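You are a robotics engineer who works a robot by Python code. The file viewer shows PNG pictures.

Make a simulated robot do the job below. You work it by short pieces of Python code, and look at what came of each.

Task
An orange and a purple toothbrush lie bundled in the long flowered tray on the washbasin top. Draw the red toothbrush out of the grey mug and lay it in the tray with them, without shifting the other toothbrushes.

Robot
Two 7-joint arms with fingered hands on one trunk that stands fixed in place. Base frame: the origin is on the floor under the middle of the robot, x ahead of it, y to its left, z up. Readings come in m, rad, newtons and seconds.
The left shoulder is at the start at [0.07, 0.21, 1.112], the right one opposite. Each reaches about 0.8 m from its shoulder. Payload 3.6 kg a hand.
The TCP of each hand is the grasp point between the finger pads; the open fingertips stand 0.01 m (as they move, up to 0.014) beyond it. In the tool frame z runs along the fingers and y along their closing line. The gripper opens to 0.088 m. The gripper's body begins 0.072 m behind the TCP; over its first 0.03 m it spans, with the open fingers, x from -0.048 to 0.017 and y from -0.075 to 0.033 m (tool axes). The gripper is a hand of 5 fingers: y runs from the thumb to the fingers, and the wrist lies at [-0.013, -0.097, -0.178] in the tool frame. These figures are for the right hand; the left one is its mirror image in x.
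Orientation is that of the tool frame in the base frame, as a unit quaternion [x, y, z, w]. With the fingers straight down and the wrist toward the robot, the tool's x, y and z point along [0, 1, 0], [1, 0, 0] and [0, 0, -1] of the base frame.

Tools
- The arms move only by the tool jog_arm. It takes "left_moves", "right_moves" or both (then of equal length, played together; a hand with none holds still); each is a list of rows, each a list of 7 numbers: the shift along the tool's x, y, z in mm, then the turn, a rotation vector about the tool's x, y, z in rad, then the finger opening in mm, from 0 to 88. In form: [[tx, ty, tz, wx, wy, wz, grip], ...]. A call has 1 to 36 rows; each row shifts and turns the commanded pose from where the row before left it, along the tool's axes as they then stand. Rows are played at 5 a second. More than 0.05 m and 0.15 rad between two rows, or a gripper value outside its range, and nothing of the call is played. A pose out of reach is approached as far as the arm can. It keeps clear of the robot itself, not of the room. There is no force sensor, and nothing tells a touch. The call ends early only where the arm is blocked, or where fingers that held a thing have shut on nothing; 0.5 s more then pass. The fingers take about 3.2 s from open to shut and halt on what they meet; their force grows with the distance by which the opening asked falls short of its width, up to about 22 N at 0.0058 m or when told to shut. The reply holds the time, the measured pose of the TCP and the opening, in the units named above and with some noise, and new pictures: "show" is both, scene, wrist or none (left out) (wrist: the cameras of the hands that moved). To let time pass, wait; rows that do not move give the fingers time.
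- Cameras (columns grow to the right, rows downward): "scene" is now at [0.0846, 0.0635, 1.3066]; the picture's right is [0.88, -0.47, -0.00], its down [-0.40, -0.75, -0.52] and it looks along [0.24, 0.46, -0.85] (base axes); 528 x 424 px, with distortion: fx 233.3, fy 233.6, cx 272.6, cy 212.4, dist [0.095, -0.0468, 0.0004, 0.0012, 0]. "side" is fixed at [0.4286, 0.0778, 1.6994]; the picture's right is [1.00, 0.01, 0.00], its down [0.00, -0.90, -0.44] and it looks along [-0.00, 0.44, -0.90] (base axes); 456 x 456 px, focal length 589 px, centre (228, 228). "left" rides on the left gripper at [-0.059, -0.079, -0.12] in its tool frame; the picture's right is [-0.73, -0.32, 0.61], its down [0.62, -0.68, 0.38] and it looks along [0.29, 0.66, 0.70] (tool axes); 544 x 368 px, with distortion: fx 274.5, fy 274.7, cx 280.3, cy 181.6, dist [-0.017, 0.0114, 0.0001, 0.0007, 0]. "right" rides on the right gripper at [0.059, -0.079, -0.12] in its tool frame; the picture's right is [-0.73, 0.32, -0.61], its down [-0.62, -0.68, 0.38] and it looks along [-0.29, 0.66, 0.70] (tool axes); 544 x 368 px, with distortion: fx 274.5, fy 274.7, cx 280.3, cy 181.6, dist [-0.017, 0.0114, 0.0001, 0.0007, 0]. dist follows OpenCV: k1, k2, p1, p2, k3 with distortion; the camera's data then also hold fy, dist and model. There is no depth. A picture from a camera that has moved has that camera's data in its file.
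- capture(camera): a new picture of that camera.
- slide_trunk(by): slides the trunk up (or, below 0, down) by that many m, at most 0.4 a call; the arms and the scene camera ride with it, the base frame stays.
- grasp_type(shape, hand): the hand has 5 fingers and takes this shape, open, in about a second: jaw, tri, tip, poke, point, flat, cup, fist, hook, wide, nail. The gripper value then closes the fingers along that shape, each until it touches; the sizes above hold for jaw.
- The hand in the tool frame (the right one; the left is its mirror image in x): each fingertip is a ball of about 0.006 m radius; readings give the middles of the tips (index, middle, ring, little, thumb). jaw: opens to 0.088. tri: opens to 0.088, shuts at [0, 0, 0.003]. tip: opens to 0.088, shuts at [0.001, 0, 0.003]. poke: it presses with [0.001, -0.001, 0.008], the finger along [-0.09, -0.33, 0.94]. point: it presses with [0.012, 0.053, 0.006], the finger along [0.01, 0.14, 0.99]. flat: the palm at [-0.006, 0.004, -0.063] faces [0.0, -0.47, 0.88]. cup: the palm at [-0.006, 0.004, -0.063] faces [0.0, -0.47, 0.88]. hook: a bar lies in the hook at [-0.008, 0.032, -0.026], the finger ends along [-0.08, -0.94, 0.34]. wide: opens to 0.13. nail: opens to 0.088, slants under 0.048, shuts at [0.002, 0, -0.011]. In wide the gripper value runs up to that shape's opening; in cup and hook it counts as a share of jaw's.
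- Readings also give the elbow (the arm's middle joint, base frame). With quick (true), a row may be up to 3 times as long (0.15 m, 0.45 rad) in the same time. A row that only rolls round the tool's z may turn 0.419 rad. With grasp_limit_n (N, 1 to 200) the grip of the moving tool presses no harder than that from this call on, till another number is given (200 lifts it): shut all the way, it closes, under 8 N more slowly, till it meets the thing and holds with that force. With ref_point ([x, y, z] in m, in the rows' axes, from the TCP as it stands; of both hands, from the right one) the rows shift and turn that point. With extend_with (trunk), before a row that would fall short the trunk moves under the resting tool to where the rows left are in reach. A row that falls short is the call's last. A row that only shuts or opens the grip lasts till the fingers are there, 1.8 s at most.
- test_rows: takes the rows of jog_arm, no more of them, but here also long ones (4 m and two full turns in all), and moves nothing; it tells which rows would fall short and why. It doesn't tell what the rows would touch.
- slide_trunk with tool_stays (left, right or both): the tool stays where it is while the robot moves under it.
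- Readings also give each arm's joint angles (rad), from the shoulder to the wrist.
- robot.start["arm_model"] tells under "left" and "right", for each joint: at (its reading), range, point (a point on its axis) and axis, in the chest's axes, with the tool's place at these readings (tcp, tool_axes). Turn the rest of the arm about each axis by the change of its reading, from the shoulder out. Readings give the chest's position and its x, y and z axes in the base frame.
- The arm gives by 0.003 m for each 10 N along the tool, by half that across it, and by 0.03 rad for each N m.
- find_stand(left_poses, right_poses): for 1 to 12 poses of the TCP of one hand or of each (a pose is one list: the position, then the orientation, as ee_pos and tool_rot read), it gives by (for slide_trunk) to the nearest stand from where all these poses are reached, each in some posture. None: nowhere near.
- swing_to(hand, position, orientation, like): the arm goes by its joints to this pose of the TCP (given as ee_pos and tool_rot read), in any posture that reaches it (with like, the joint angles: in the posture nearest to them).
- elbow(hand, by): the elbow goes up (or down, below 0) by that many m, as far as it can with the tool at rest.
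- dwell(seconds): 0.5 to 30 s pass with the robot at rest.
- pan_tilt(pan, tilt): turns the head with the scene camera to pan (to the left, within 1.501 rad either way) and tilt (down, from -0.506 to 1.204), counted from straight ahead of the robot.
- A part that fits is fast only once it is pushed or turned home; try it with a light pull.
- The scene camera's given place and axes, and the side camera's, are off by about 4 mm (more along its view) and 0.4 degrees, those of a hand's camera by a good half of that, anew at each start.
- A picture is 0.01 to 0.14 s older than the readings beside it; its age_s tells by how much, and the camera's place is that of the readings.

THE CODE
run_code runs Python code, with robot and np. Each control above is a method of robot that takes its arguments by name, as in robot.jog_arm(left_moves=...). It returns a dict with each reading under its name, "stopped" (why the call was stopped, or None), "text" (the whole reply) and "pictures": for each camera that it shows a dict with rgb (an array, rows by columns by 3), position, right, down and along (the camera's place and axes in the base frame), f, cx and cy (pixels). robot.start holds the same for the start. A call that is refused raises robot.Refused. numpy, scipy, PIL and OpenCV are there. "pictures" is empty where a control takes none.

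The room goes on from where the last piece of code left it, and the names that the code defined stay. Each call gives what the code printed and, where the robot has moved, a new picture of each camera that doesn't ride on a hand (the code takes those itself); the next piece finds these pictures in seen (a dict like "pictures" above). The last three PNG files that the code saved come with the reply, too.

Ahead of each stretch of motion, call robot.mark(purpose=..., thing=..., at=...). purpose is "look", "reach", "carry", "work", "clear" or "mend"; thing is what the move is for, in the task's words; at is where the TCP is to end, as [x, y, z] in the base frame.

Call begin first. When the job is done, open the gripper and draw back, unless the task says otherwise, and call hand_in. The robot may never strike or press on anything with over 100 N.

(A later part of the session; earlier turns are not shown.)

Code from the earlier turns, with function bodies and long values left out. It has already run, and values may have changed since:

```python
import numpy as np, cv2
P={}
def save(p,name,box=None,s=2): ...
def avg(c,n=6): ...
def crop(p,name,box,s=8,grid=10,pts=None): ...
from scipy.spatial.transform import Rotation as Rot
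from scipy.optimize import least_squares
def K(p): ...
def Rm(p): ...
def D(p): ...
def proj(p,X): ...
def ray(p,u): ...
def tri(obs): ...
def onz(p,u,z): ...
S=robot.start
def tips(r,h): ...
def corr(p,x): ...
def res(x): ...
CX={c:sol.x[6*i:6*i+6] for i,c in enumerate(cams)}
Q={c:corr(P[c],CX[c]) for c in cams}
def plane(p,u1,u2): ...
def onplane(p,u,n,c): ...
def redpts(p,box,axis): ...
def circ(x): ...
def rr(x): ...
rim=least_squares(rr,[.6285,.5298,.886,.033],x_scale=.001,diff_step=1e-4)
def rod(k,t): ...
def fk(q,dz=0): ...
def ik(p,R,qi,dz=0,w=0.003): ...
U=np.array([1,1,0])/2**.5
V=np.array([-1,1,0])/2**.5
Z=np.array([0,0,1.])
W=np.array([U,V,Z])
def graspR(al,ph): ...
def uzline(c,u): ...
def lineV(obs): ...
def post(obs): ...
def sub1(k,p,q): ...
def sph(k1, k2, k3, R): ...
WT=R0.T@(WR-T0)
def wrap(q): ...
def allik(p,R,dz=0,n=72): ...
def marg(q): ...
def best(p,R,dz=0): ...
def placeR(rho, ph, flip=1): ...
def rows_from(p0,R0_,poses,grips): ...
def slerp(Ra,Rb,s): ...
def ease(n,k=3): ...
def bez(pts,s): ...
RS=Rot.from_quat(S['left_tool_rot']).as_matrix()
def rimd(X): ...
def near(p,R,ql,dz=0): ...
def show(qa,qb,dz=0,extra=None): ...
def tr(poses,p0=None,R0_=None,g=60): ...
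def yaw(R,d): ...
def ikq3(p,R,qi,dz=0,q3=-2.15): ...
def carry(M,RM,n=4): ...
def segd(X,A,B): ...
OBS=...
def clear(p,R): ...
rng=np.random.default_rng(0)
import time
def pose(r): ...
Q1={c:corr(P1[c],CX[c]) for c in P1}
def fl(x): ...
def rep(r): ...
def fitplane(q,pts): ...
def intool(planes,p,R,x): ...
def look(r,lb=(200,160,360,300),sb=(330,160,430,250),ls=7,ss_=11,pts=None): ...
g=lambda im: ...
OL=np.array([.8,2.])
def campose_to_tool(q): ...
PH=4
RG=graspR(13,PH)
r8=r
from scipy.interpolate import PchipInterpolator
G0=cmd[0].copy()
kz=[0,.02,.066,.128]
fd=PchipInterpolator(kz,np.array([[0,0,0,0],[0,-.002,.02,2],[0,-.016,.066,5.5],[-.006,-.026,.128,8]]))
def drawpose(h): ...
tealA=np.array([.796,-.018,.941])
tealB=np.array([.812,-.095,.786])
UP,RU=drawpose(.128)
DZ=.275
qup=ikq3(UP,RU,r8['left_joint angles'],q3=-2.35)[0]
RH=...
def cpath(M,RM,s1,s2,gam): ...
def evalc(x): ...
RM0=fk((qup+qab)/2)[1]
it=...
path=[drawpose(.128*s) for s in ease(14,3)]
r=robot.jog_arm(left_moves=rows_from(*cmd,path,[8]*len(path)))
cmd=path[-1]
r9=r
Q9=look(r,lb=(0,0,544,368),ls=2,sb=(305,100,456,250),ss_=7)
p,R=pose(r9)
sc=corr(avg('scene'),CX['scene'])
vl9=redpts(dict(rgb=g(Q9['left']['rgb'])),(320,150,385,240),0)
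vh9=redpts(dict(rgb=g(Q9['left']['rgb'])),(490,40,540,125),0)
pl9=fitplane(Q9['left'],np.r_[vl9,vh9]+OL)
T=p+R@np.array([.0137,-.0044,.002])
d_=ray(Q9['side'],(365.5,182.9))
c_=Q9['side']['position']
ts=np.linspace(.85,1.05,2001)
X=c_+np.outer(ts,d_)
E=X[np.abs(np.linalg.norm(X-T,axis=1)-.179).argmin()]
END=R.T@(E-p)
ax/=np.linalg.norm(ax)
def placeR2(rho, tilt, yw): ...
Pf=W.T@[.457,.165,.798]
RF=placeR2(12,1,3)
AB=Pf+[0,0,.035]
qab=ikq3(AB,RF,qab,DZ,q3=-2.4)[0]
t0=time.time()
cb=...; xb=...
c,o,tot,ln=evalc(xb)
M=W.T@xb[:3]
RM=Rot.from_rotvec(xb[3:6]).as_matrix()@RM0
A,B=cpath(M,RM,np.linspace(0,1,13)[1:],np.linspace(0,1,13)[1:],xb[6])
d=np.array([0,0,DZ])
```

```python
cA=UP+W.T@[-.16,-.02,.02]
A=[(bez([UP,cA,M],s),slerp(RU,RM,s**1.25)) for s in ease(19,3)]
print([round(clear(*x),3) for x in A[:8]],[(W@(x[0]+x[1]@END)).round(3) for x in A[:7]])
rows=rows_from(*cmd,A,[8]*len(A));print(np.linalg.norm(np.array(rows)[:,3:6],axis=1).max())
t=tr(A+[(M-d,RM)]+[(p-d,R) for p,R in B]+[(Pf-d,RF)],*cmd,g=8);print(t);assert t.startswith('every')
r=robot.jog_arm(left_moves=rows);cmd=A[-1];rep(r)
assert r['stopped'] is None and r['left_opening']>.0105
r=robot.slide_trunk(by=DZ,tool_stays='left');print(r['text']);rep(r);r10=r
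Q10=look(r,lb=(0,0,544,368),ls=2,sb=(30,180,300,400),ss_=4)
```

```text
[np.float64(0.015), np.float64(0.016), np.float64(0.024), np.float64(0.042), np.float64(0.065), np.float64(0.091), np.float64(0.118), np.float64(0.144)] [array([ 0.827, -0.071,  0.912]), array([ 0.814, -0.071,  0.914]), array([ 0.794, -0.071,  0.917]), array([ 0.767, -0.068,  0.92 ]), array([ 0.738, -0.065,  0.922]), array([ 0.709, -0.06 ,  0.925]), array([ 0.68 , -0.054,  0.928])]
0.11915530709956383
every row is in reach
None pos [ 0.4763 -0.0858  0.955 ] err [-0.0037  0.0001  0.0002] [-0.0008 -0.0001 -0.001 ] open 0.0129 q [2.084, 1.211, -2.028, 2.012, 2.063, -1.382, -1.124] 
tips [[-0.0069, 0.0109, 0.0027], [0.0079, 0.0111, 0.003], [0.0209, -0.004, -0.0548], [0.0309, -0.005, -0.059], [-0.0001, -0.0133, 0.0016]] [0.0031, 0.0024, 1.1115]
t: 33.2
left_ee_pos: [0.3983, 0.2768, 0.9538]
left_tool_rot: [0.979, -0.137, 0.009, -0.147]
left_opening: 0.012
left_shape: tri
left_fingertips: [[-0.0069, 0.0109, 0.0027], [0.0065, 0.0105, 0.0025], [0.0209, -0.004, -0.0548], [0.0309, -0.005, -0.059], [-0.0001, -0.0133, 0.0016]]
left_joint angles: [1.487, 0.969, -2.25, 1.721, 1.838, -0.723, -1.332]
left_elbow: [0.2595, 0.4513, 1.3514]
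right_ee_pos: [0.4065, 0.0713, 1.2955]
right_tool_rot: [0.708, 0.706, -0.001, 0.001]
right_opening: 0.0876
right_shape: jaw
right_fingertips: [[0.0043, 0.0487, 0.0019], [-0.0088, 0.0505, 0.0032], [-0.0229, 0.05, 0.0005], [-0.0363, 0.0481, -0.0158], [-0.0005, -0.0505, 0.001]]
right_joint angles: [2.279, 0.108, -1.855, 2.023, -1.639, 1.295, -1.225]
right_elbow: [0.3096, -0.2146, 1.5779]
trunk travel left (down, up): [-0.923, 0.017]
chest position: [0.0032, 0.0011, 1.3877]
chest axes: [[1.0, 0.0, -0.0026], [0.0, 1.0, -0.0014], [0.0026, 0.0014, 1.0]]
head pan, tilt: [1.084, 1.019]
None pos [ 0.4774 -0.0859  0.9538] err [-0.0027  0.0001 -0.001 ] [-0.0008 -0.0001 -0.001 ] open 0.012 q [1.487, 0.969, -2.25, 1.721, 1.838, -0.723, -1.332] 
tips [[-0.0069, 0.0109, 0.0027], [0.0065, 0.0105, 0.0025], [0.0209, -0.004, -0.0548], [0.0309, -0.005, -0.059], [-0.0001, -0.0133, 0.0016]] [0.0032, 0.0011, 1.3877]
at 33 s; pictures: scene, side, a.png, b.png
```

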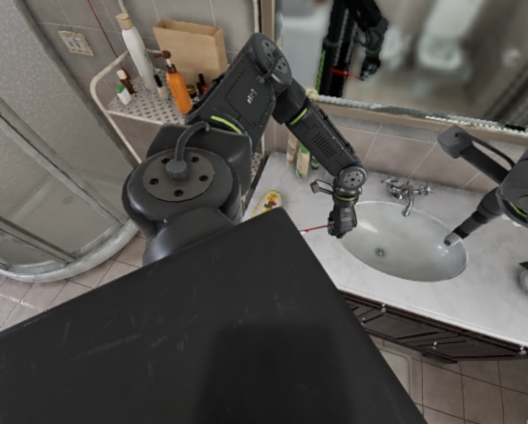

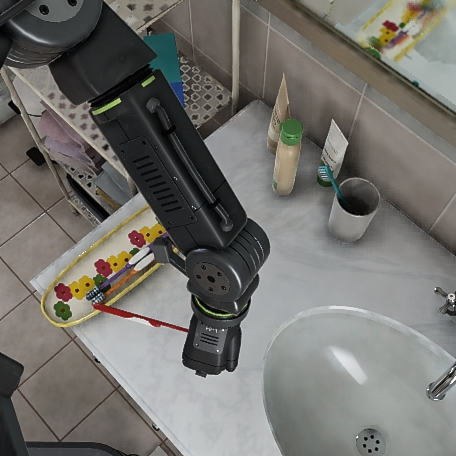

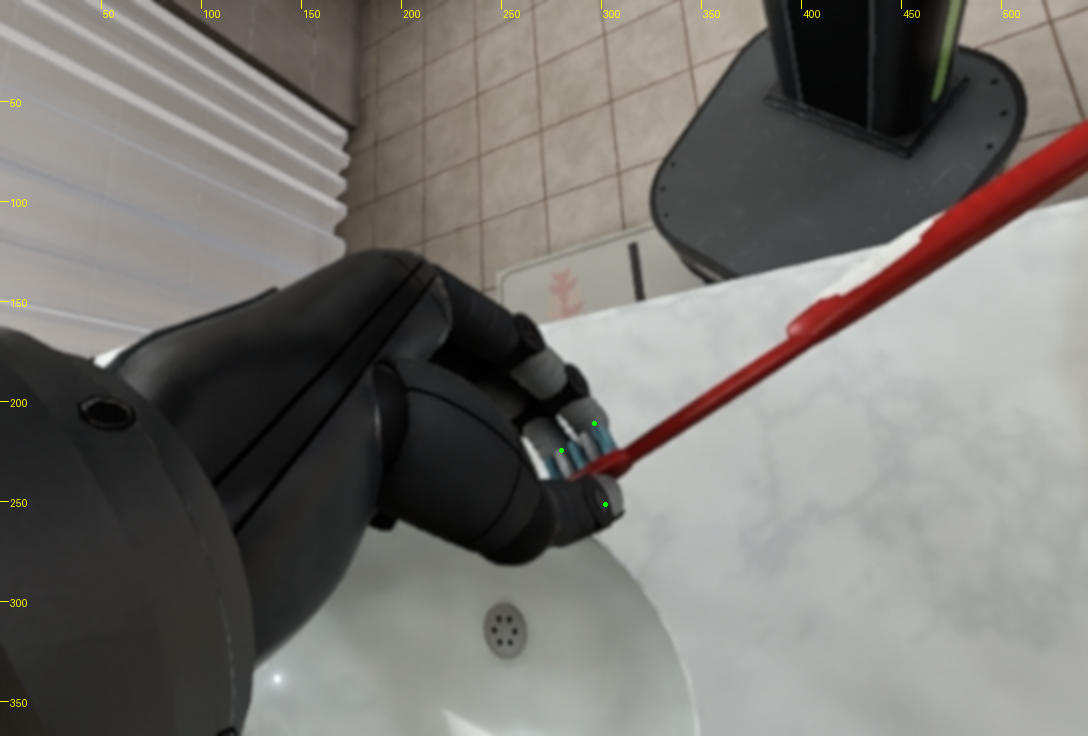

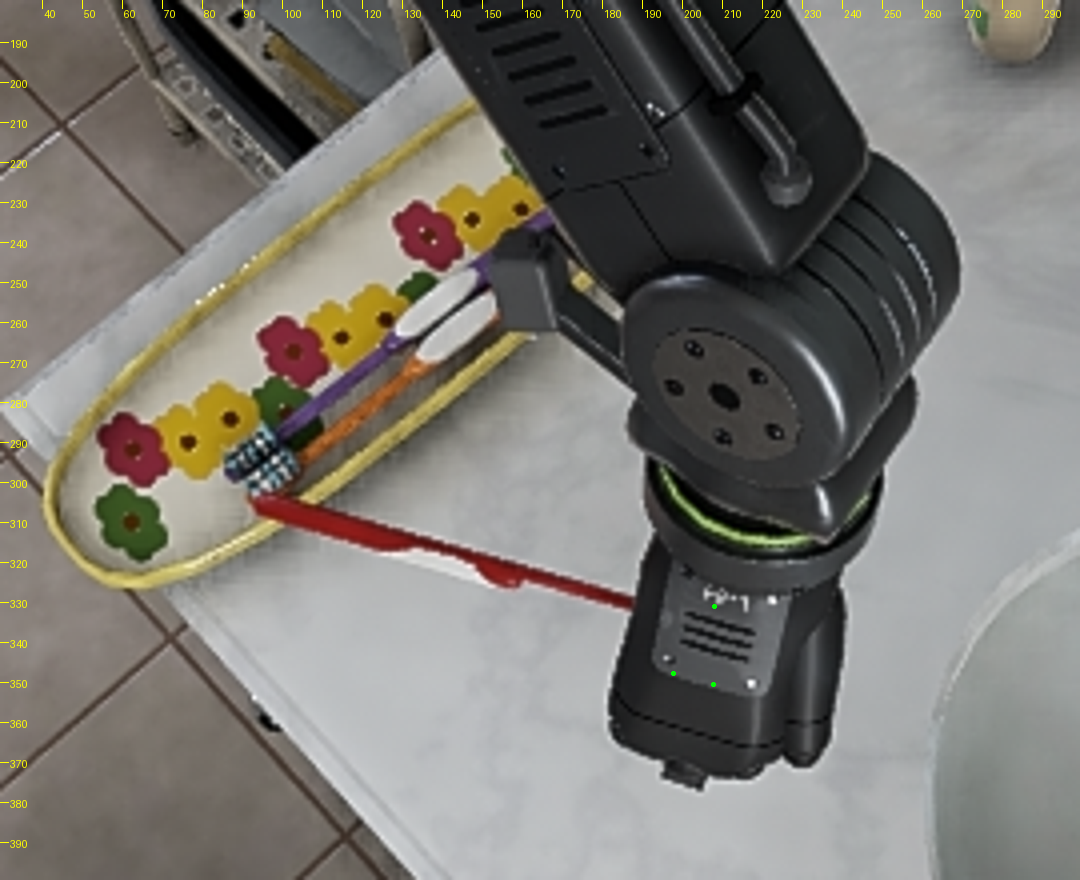

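```python
p,R=pose(r10)
def handline(q):
    return np.r_[redpts(dict(rgb=g(q['rgb'])),(322,150,385,240),0),redpts(dict(rgb=g(q['rgb'])),(490,40,540,135),0)]
pl=fitplane(Q10['left'],handline(Q10['left'])+OL)
T=p+R@np.array([.0137,-.0044,.002]);d_=ray(Q10['side'],(92,304.7));X=Q10['side']['position']+np.outer(np.linspace(.75,.87,2001),d_)
E=onplane(Q10['side'],(92,304.7),*pl);print(R.T@(E-p),np.linalg.norm(E-T))
n=R.T@pl[0];c=pl[0]@(pl[1]-p);n9=pose(r9)[1].T@pl9[0];c9=pl9[0]@(pl9[1]-pose(r9)[0])
zf=lambda n,c,x,y:(c-n[0]*x-n[1]*y)/n[2]
print([zf(n,c,x,-.0044) for x in (0,-.164)],[zf(n9,c9,x,-.0044) for x in (0,-.164)])
END=R.T@(E-p);END[0]=-.1635
assert abs(END[2]-.027)<.008 and abs(END[1]+.004)<.005
ax=np.array([.0137,-.0047,.0015])-END;ax/=np.linalg.norm(ax)
RF=placeR2(12,.5,3);AB=Pf+[0,0,.03]
_,B=cpath(M,RM,[],ease(20,3),1)
rows=rows_from(*cmd,B,[8]*len(B));print(np.linalg.norm(np.array(rows)[:,3:6],axis=1).max(),min(clear(*x) for x in B),min((x[0]+x[1]@END)[2] for x in B))
t=tr(B+[(Pf,RF)],*cmd,g=8);print(t);assert t.startswith('every')
r=robot.jog_arm(left_moves=rows);cmd=B[-1];rep(r);r11=r
Q11=look(r,lb=(0,0,544,368),ls=2,sb=(20,170,240,350),ss_=5)
```

```text
[-0.1618 -0.0035  0.0192] 0.17634280408760894
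[np.float64(0.00561137450298574), np.float64(0.017715625780373844)] [np.float64(0.00795305508293708), np.float64(0.015051209495304864)]
0.12759491605436563 0.04018274030722197 0.8228144358597944
every row is in reach
None pos [0.4544 0.1649 0.8288] err [-0.0026 -0.0001  0.0008] [ 0.0053 -0.0017  0.0035] open 0.012 q [1.045, 0.819, -2.47, 1.573, 1.126, -1.239, -2.752] 
tips [[-0.0069, 0.0109, 0.0027], [0.0065, 0.0105, 0.0025], [0.0209, -0.004, -0.0548], [0.0309, -0.005, -0.059], [-0.0001, -0.0133, 0.0016]] [0.0027, 0.0012, 1.3874]
at 37 s; pictures: scene, side, a.png, b.png
```

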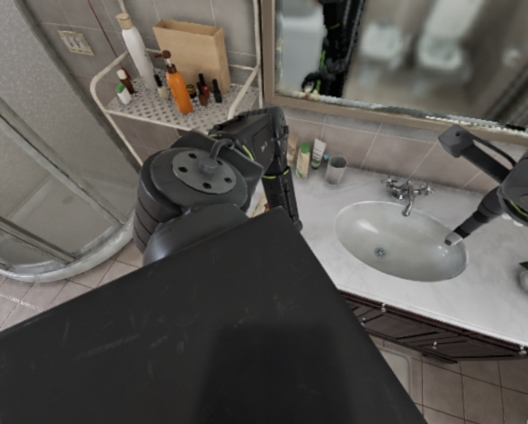

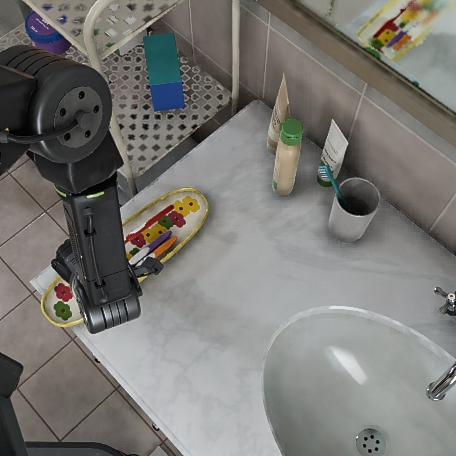

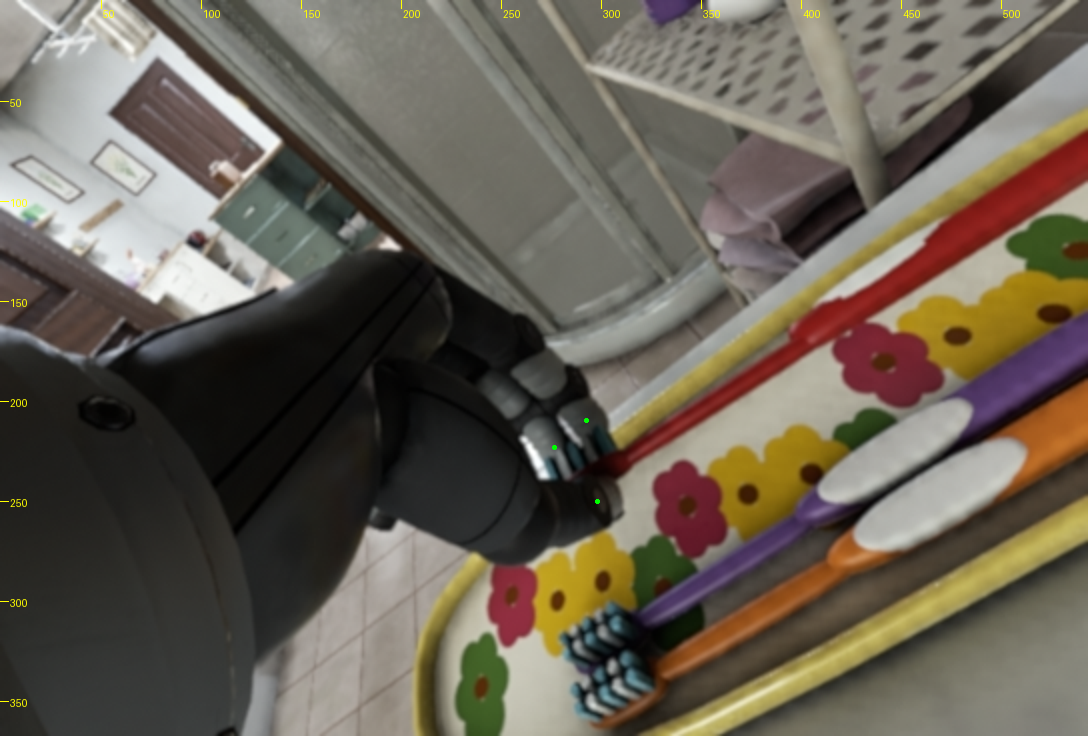

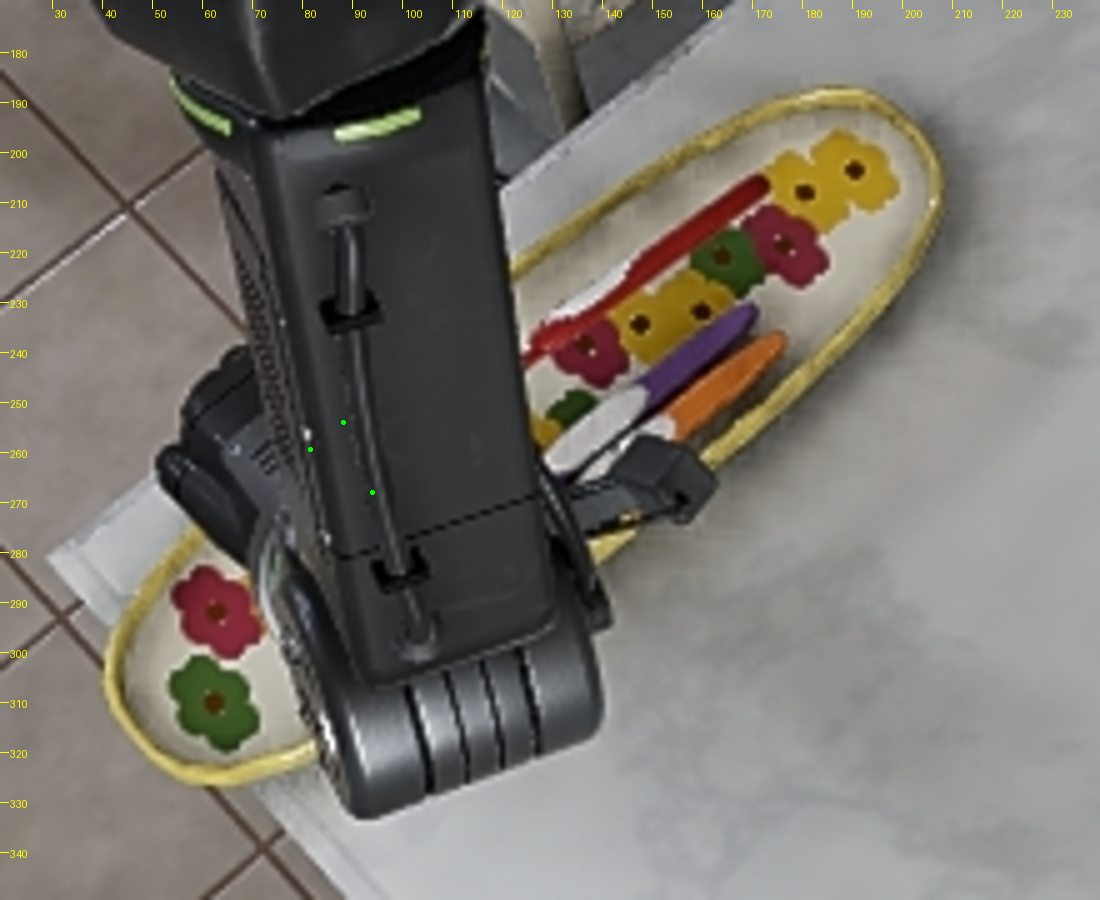

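```python
FL=[((240.3,343.8),(62.3,310)),((255.8,297.3),(62.7,291.8)),((278.3,299.8),(76.5,290)),((301.3,290.3),(87.2,284.2)),((343.3,252.3),(102.8,267.2)),((373.8,246.8),(114.8,263.8)),((405.8,236.3),(125.8,259.3)),((441.8,180.8),(136.5,238.3)),((478.3,167.8),(147.5,234.2)),((526.8,156.3),(159.8,231.8))]
for ul,us in FL:
    X,e=tri([(Q11['left'],np.array(ul)+OL),(Q['side'],us)]);print(W@X,e)
FX=np.array([onz(Q['side'],us,.7856) for ul,us in FL]);FU=np.array([ul for ul,us in FL])
s=least_squares(lambda t:(proj(Q11['left'],FX+t)-FU-OL).ravel(),np.zeros(3),x_scale=.001);print('shift',W@s.x,s.fun.round(1));TSH=s.x
RCT=RS.T@Rm(P['left']).T;PCT=np.array([-.059,-.079,-.12])
p,R=campose_to_tool(corr(Q11['left'],-CX['left']));print('tool',W@p,W@Rot.from_matrix(R@cmd[1].T).as_rotvec())
pl=fitplane(Q11['left'],np.array([(330,221.3),(360,199.5),(390,178.3),(500,105.5),(540,79.5)])+OL)
E=onplane(Q11['side'],(173.3,206),*pl);print('end',W@E,R.T@(E-p))
crop(Q11['left'],'a.png',(250,40,544,368),4,grid=20,pts=np.r_[np.array([(330,221.3),(360,199.5),(390,178.3),(500,105.5),(540,79.5)]),FU,proj(Q11['left'],p+np.array(r11['left_fingertips'])[[0,1,4]]@R.T)-OL])
# purple axis and far rim, by planes of both cameras
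for nm,ul,us in [('purple',[(325,307),(395,264)],[(115,274.5),(100,287)]),('rim',[(320,209),(400,152),(480,96)],[(101,238),(115.5,227.5)]),('near rim',[(360,357),(520,266)],[(108,302.5),(141,277)])]:
    pp=fitplane(Q11['left'],np.array(ul)+OL);print(nm,[(W@onplane(Q['side'],u,pp[0],pp[1]-TSH)).round(4) for u in us],[(W@onz(Q11['left'],np.array(u)+OL,.7856+TSH[2]+.005)).round(4) for u in ul])
```

```text
[0.3759 0.1488 0.7862] [array([-0. , -0.1]), array([0., 0.])]
[0.3952 0.1727 0.786 ] [array([-0.1, -0.7]), array([0.1, 0.3])]
[0.4132 0.159  0.7873] [array([-0.1, -0.4]), array([0.1, 0.1])]
[0.4319 0.154  0.7886] [array([-0.1, -0.4]), array([0.1, 0.1])]
[0.4685 0.158  0.7908] [array([-0. , -1.3]), array([0. , 0.5])]
[0.4861 0.1475 0.7933] [array([ 0. , -1.6]), array([0. , 0.5])]
[0.5035 0.1395 0.7966] [array([ 0.4, -1.9]), array([-0.1,  0.6])]
[0.5436 0.1646 0.7805] [array([ 3.1, -1.3]), array([-1. ,  0.4])]
[0.5638 0.1602 0.7752] [array([ 3.6, -0.2]), array([-1.,  0.])]
[0.583  0.1492 0.7742] [array([3.1, 0.6]), array([-0.7, -0.3])]
shift [-0.003   0.0022 -0.0031] [-0.  -0.3 -0.5 -0.5 -0.1 -0.   0.1  0.1  0.1 -0.2 -0.  -0.3 -0.1  0.5 -0.2 -0.2  0.3 -0.2  0.2  0.8]
tool [0.4557 0.1642 0.8281] [ 0.0026 -0.0029  0.0011]
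end [0.62   0.1473 0.8223] [-0.164  -0.0082  0.0193]
purple [array([0.4768, 0.1402, 0.7772]), array([0.444 , 0.1368, 0.7861])] [array([0.4419, 0.1365, 0.7875]), array([0.489 , 0.1345, 0.7875])]
rim [array([0.502 , 0.206 , 0.7832]), array([0.5322, 0.2034, 0.7843])] [array([0.4686, 0.2022, 0.7875]), array([0.5383, 0.1991, 0.7875]), array([0.5983, 0.1957, 0.7875])]
near rim [array([0.434 , 0.0966, 0.8131]), array([0.5055, 0.108 , 0.7728])] [array([0.4486, 0.1057, 0.7875]), array([0.5309, 0.1034, 0.7875])]
at 37 s; pictures: a.png
```

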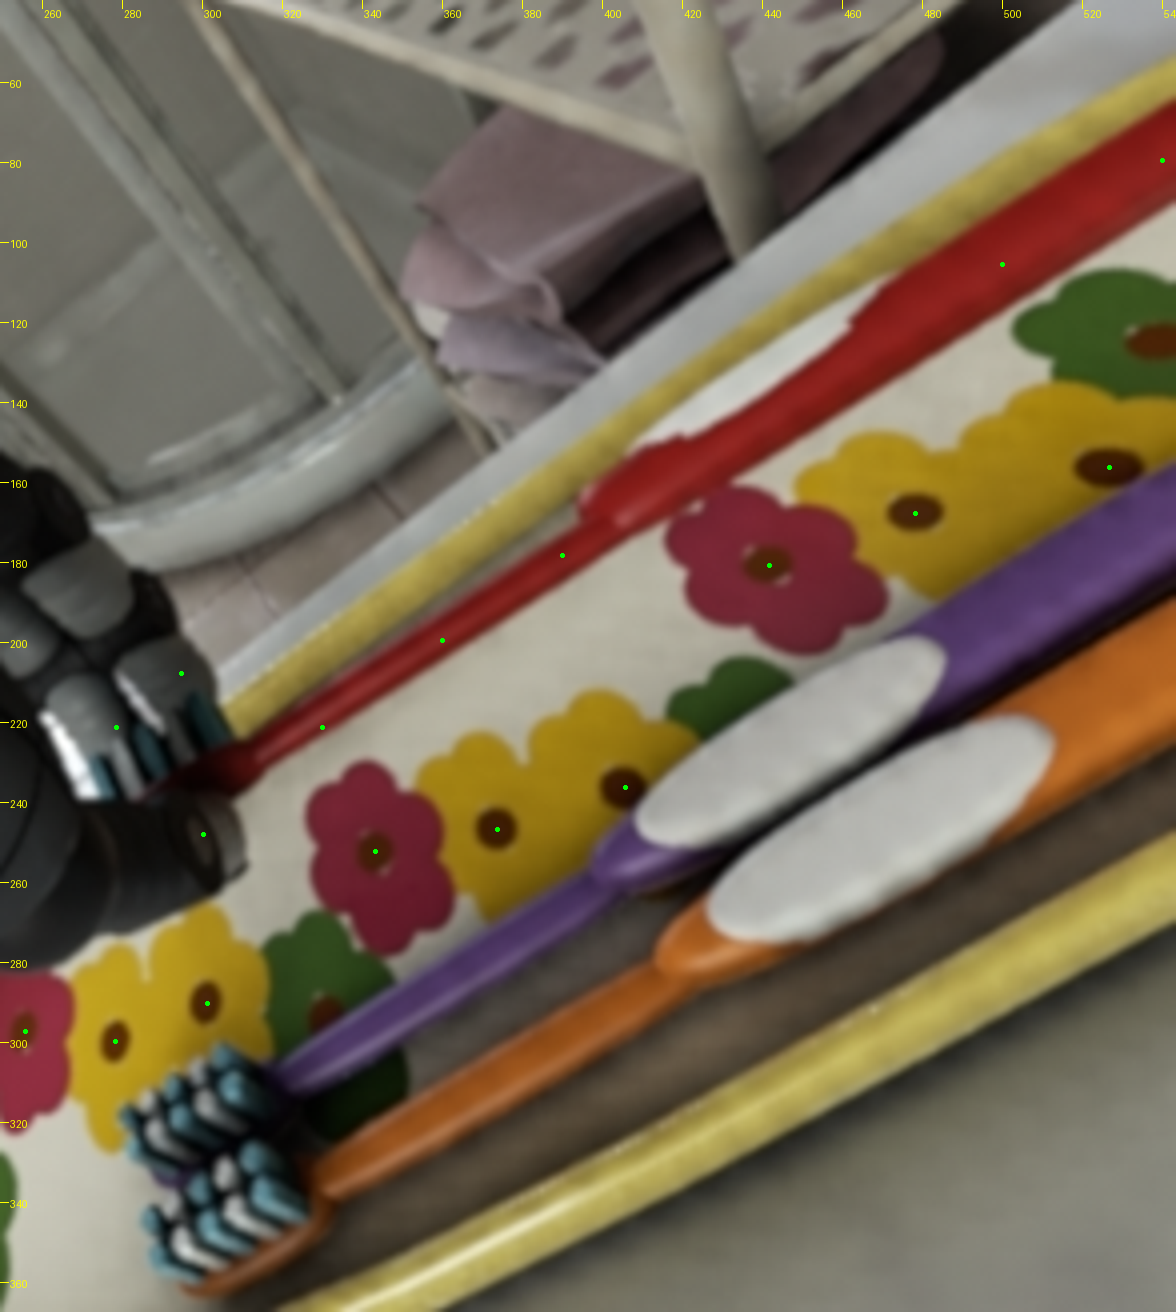

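```python
tgt=cmd[0]+W.T@[.002,.003,-.0325]
path=[(cmd[0]+W.T@np.array([.002*min(1,2*s),.003*min(1,2*s),-.0325*s]),RF) for s in [.12,.36,.6,.78,.91,1]]
t=tr(path,*cmd,g=8);assert t.startswith('every'),t
r=robot.jog_arm(left_moves=rows_from(*cmd,path,[8]*6));cmd=path[-1];rep(r);r12=r
Q12=look(r,lb=(200,20,544,368),ls=3,sb=(20,170,240,350),ss_=5)
p,R=campose_to_tool(corr(Q12['left'],-CX['left']));print('tool',W@p)
crop(Q12['left'],'a.png',(200,20,544,368),3,grid=20,pts=np.r_[np.array([(330,221.3),(360,199.5),(390,178.3),(500,105.5),(540,79.5)]),proj(Q12['left'],FX+TSH)-OL])
```

```text
None pos [0.4564 0.1679 0.7979] err [-0.0026 -0.0001  0.0024] [-0.0014 -0.0022 -0.0033] open 0.012 q [0.927, 0.771, -2.402, 1.424, 1.115, -1.196, -2.798] 
tips [[-0.0069, 0.0109, 0.0027], [0.0065, 0.0105, 0.0025], [0.0209, -0.004, -0.0548], [0.0309, -0.005, -0.059], [-0.0001, -0.0133, 0.0016]] [0.0029, 0.0014, 1.387]
tool [0.4558 0.1677 0.7978]
at 39 s; pictures: scene, side, b.png, a.png
```

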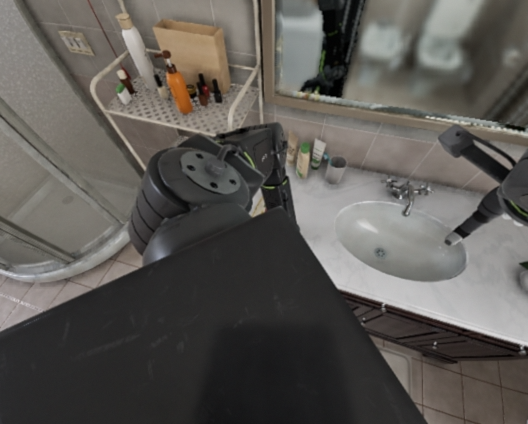

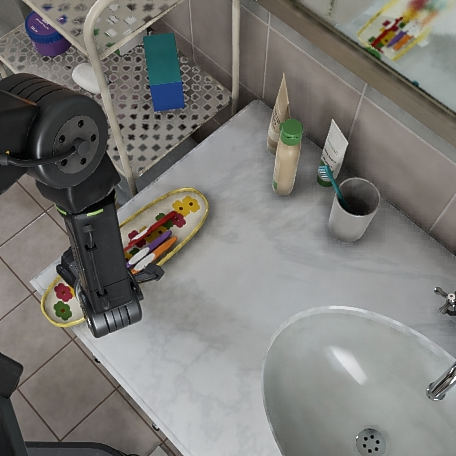

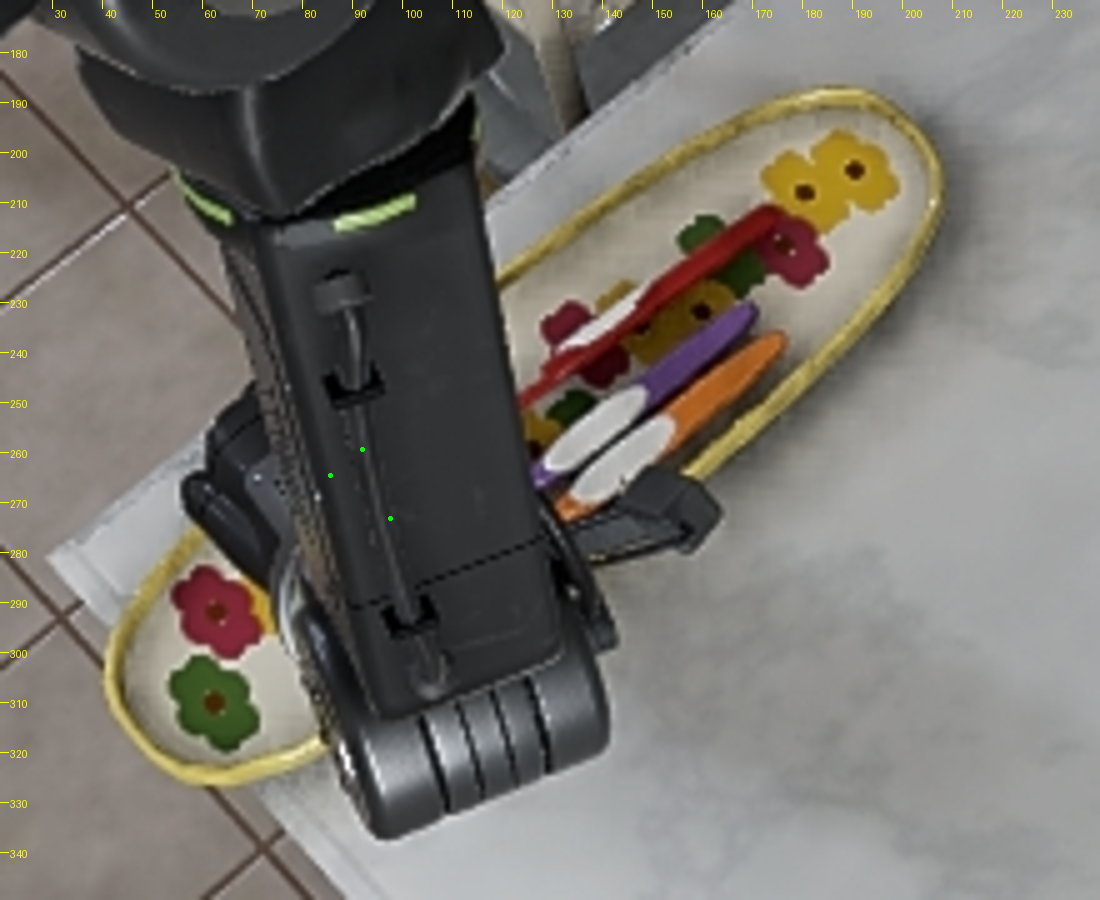

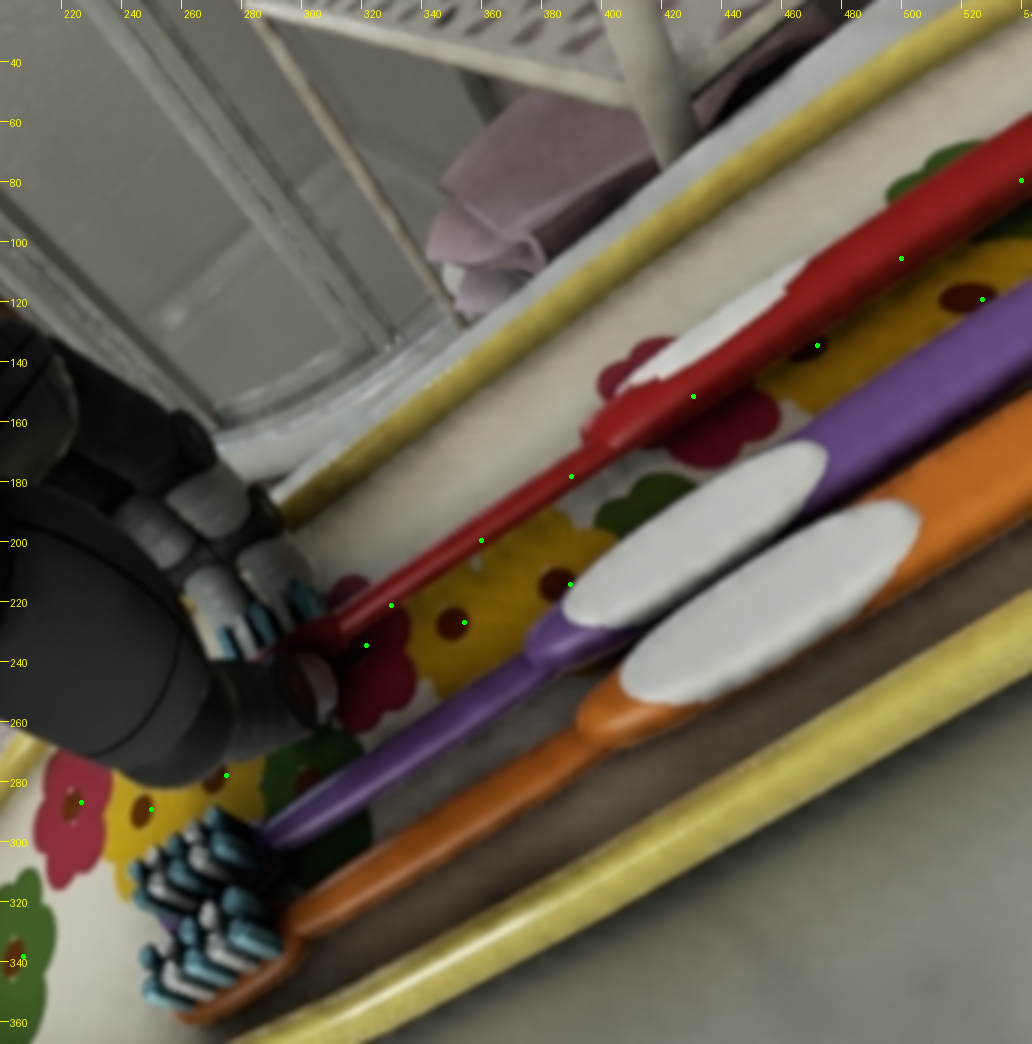

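```python
OUT=cmd[0]+W.T@[0.0,-.02,.13]
robot.mark(purpose='clear',thing='red toothbrush',at=[float(x) for x in OUT])
r=robot.jog_arm(left_moves=[[0,0,0,0,0,0,21]]);rep(r);r13=r
Q13=look(r,lb=(200,20,544,368),ls=3,sb=(20,170,240,350),ss_=5)
for name,out,Ro in [('up',cmd[0]+W.T@[0,-.02,.13],RF),('up yaw',cmd[0]+W.T@[0,-.02,.13],yaw(RF,-25)),('back',cmd[0]+W.T@[0.02,-.10,.14],yaw(RF,-25)),('roll',cmd[0]+W.T@[0,-.06,.13],Rot.from_rotvec(-U*.4).as_matrix()@RF)]:
    print(name,tr([(cmd[0]+[0,0,.03],RF),(out,Ro)],*cmd,g=21))
```

```text
None pos [0.4564 0.1683 0.798 ] err [-0.0026  0.0003  0.0025] [-0.0014 -0.0022 -0.0033] open 0.0197 q [0.927, 0.771, -2.402, 1.422, 1.115, -1.196, -2.798] 
tips [[-0.0076, 0.0133, 0.0027], [0.0068, 0.0152, 0.0023], [0.0209, -0.004, -0.0548], [0.0309, -0.005, -0.059], [-0.0002, -0.0156, 0.002]] [0.0025, 0.0012, 1.387]
up left hand would fall short: row 2 (row 2: joint 3, 6 at its end (1 is at the shoulder); short by 0.008 m and 0.0 rad; the last pose is in reach with the trunk moved by -0.1 m; with extend_with the robot looks for a place from which the rows are in reach)
up yaw left hand would fall short: row 2 (row 2: joint 3, 6 at its end (1 is at the shoulder); short by 0.041 m and 0.157 rad; another posture of the arm reaches the last pose; with extend_with the robot looks for a place from which the rows are in reach)
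back left hand would fall short: row 2 (row 2: joint 3, 6 at its end (1 is at the shoulder); short by 0.06 m and 0.175 rad; the last pose is in reach with the trunk moved by -0.15 m; with extend_with the robot looks for a place from which the rows are in reach)
roll every row is in reach
at 41 s; pictures: scene, side, a.png, b.png
```

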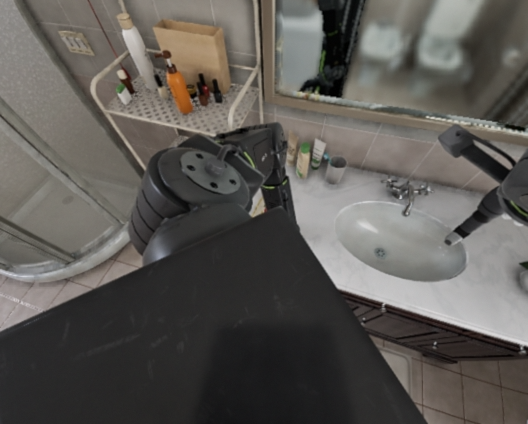

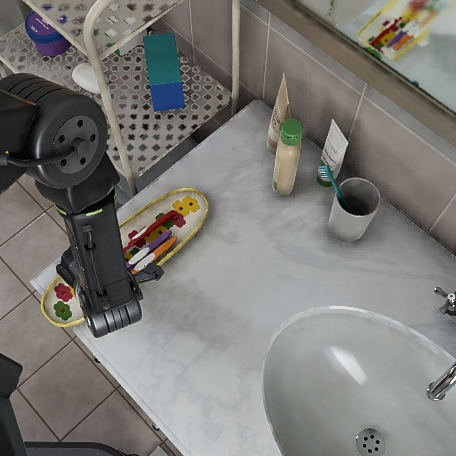

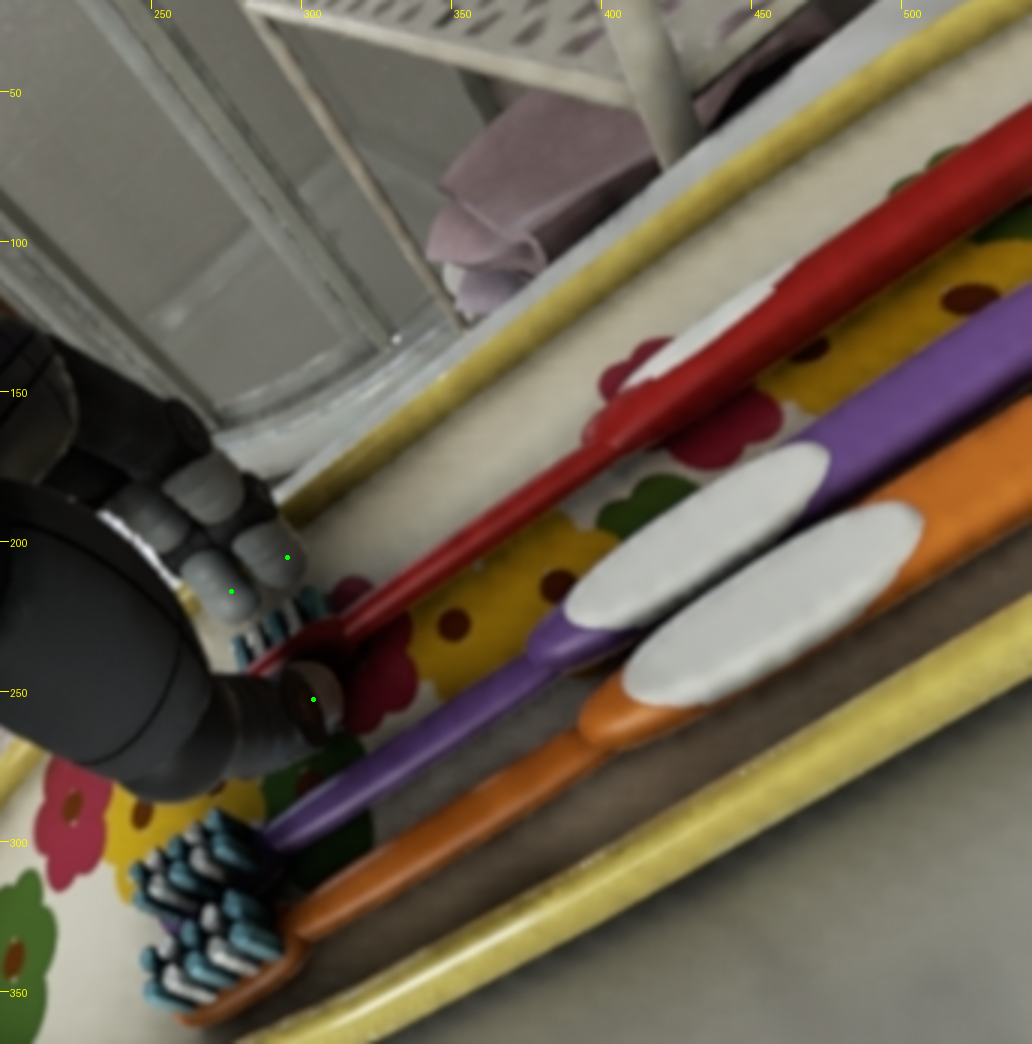

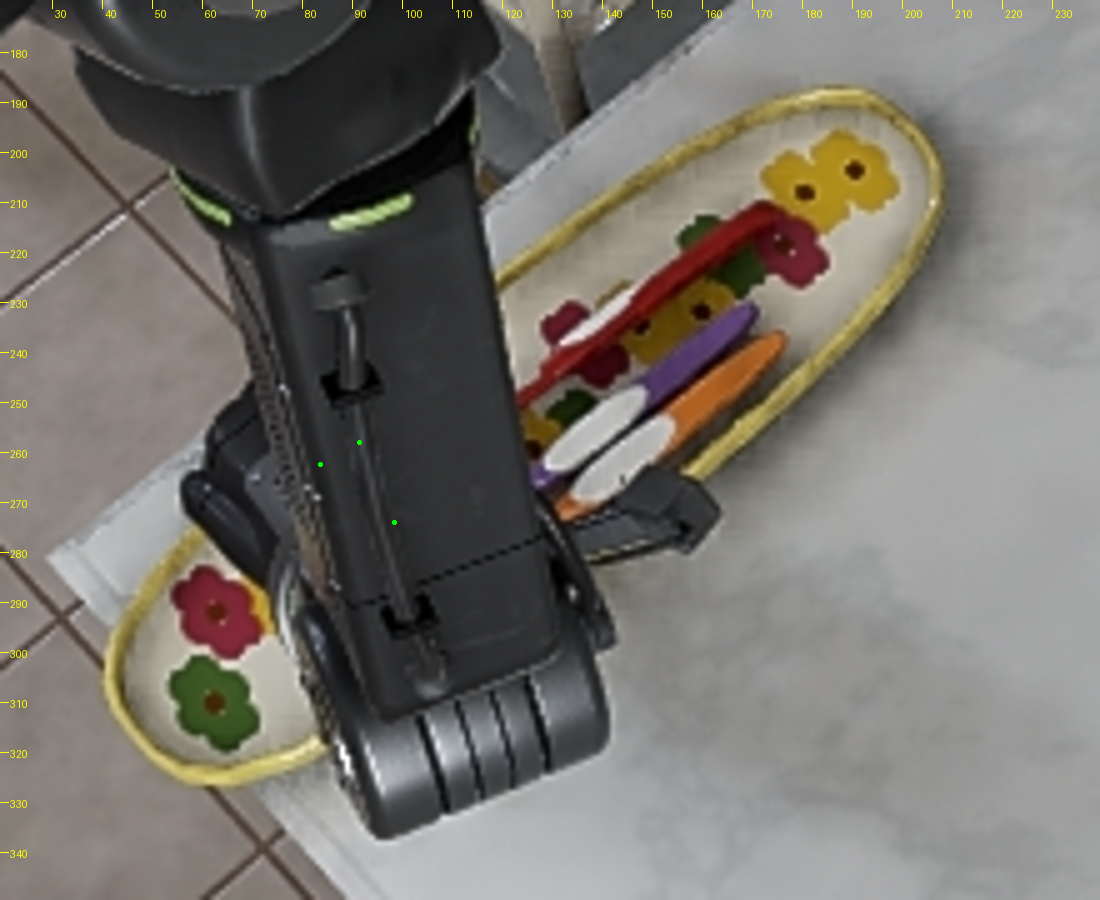

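```python
p0=cmd[0].copy();ok=None
for off,rl,yw in [([0,-.10,.16],.55,0),([0,-.08,.16],.55,0),([0,-.06,.15],.5,0),([0,-.06,.13],.4,0)]:
    OUT=p0+W.T@off;Ro=yaw(Rot.from_rotvec(-U*rl).as_matrix()@RF,yw)
    path=[(p0+[0,0,h],RF) for h in (.005,.014,.027)];p1=path[-1][0]
    ss=[.09,.2,.32,.45,.58,.71,.83,.92,.975,1]
    path+=[(bez([p1,p1+[0,0,.08],OUT],s),slerp(RF,Ro,s)) for s in ss]
    t=tr(path,*cmd,g=21);print(off,t)
    if t.startswith('every'): ok=1;break
assert ok
robot.mark(purpose='clear',thing='red toothbrush',at=[float(x) for x in OUT])
r=robot.jog_arm(left_moves=rows_from(*cmd,path,[21,21,21]+[30,40,50,60,70,80,88,88,88,88]));cmd=path[-1];rep(r)
Q14=look(r,lb=(0,0,544,368),ls=2,sb=(20,170,240,350),ss_=5)
save(np.vstack([P['side']['rgb'][130:340,20:430],Q14['side']['rgb'][130:340,20:430]]),'c.png',None,3)
```

```text
[0, -0.1, 0.16] every row is in reach
None pos [0.4547 0.0667 0.9574] err [-0.0043 -0.0013  0.0019] [0.0002 0.0032 0.001 ] open 0.0833 q [1.347, 1.354, -2.272, 2.196, 0.86, -1.232, -2.813] 
tips [[-0.0073, 0.0489, 0.0024], [0.0071, 0.0504, 0.0028], [0.0207, -0.0066, -0.0469], [0.0301, -0.0074, -0.0525], [0.0004, -0.0504, 0.0003]] [0.0026, 0.0024, 1.3871]
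at 44 s; pictures: scene, side, a.png, b.png, c.png
```

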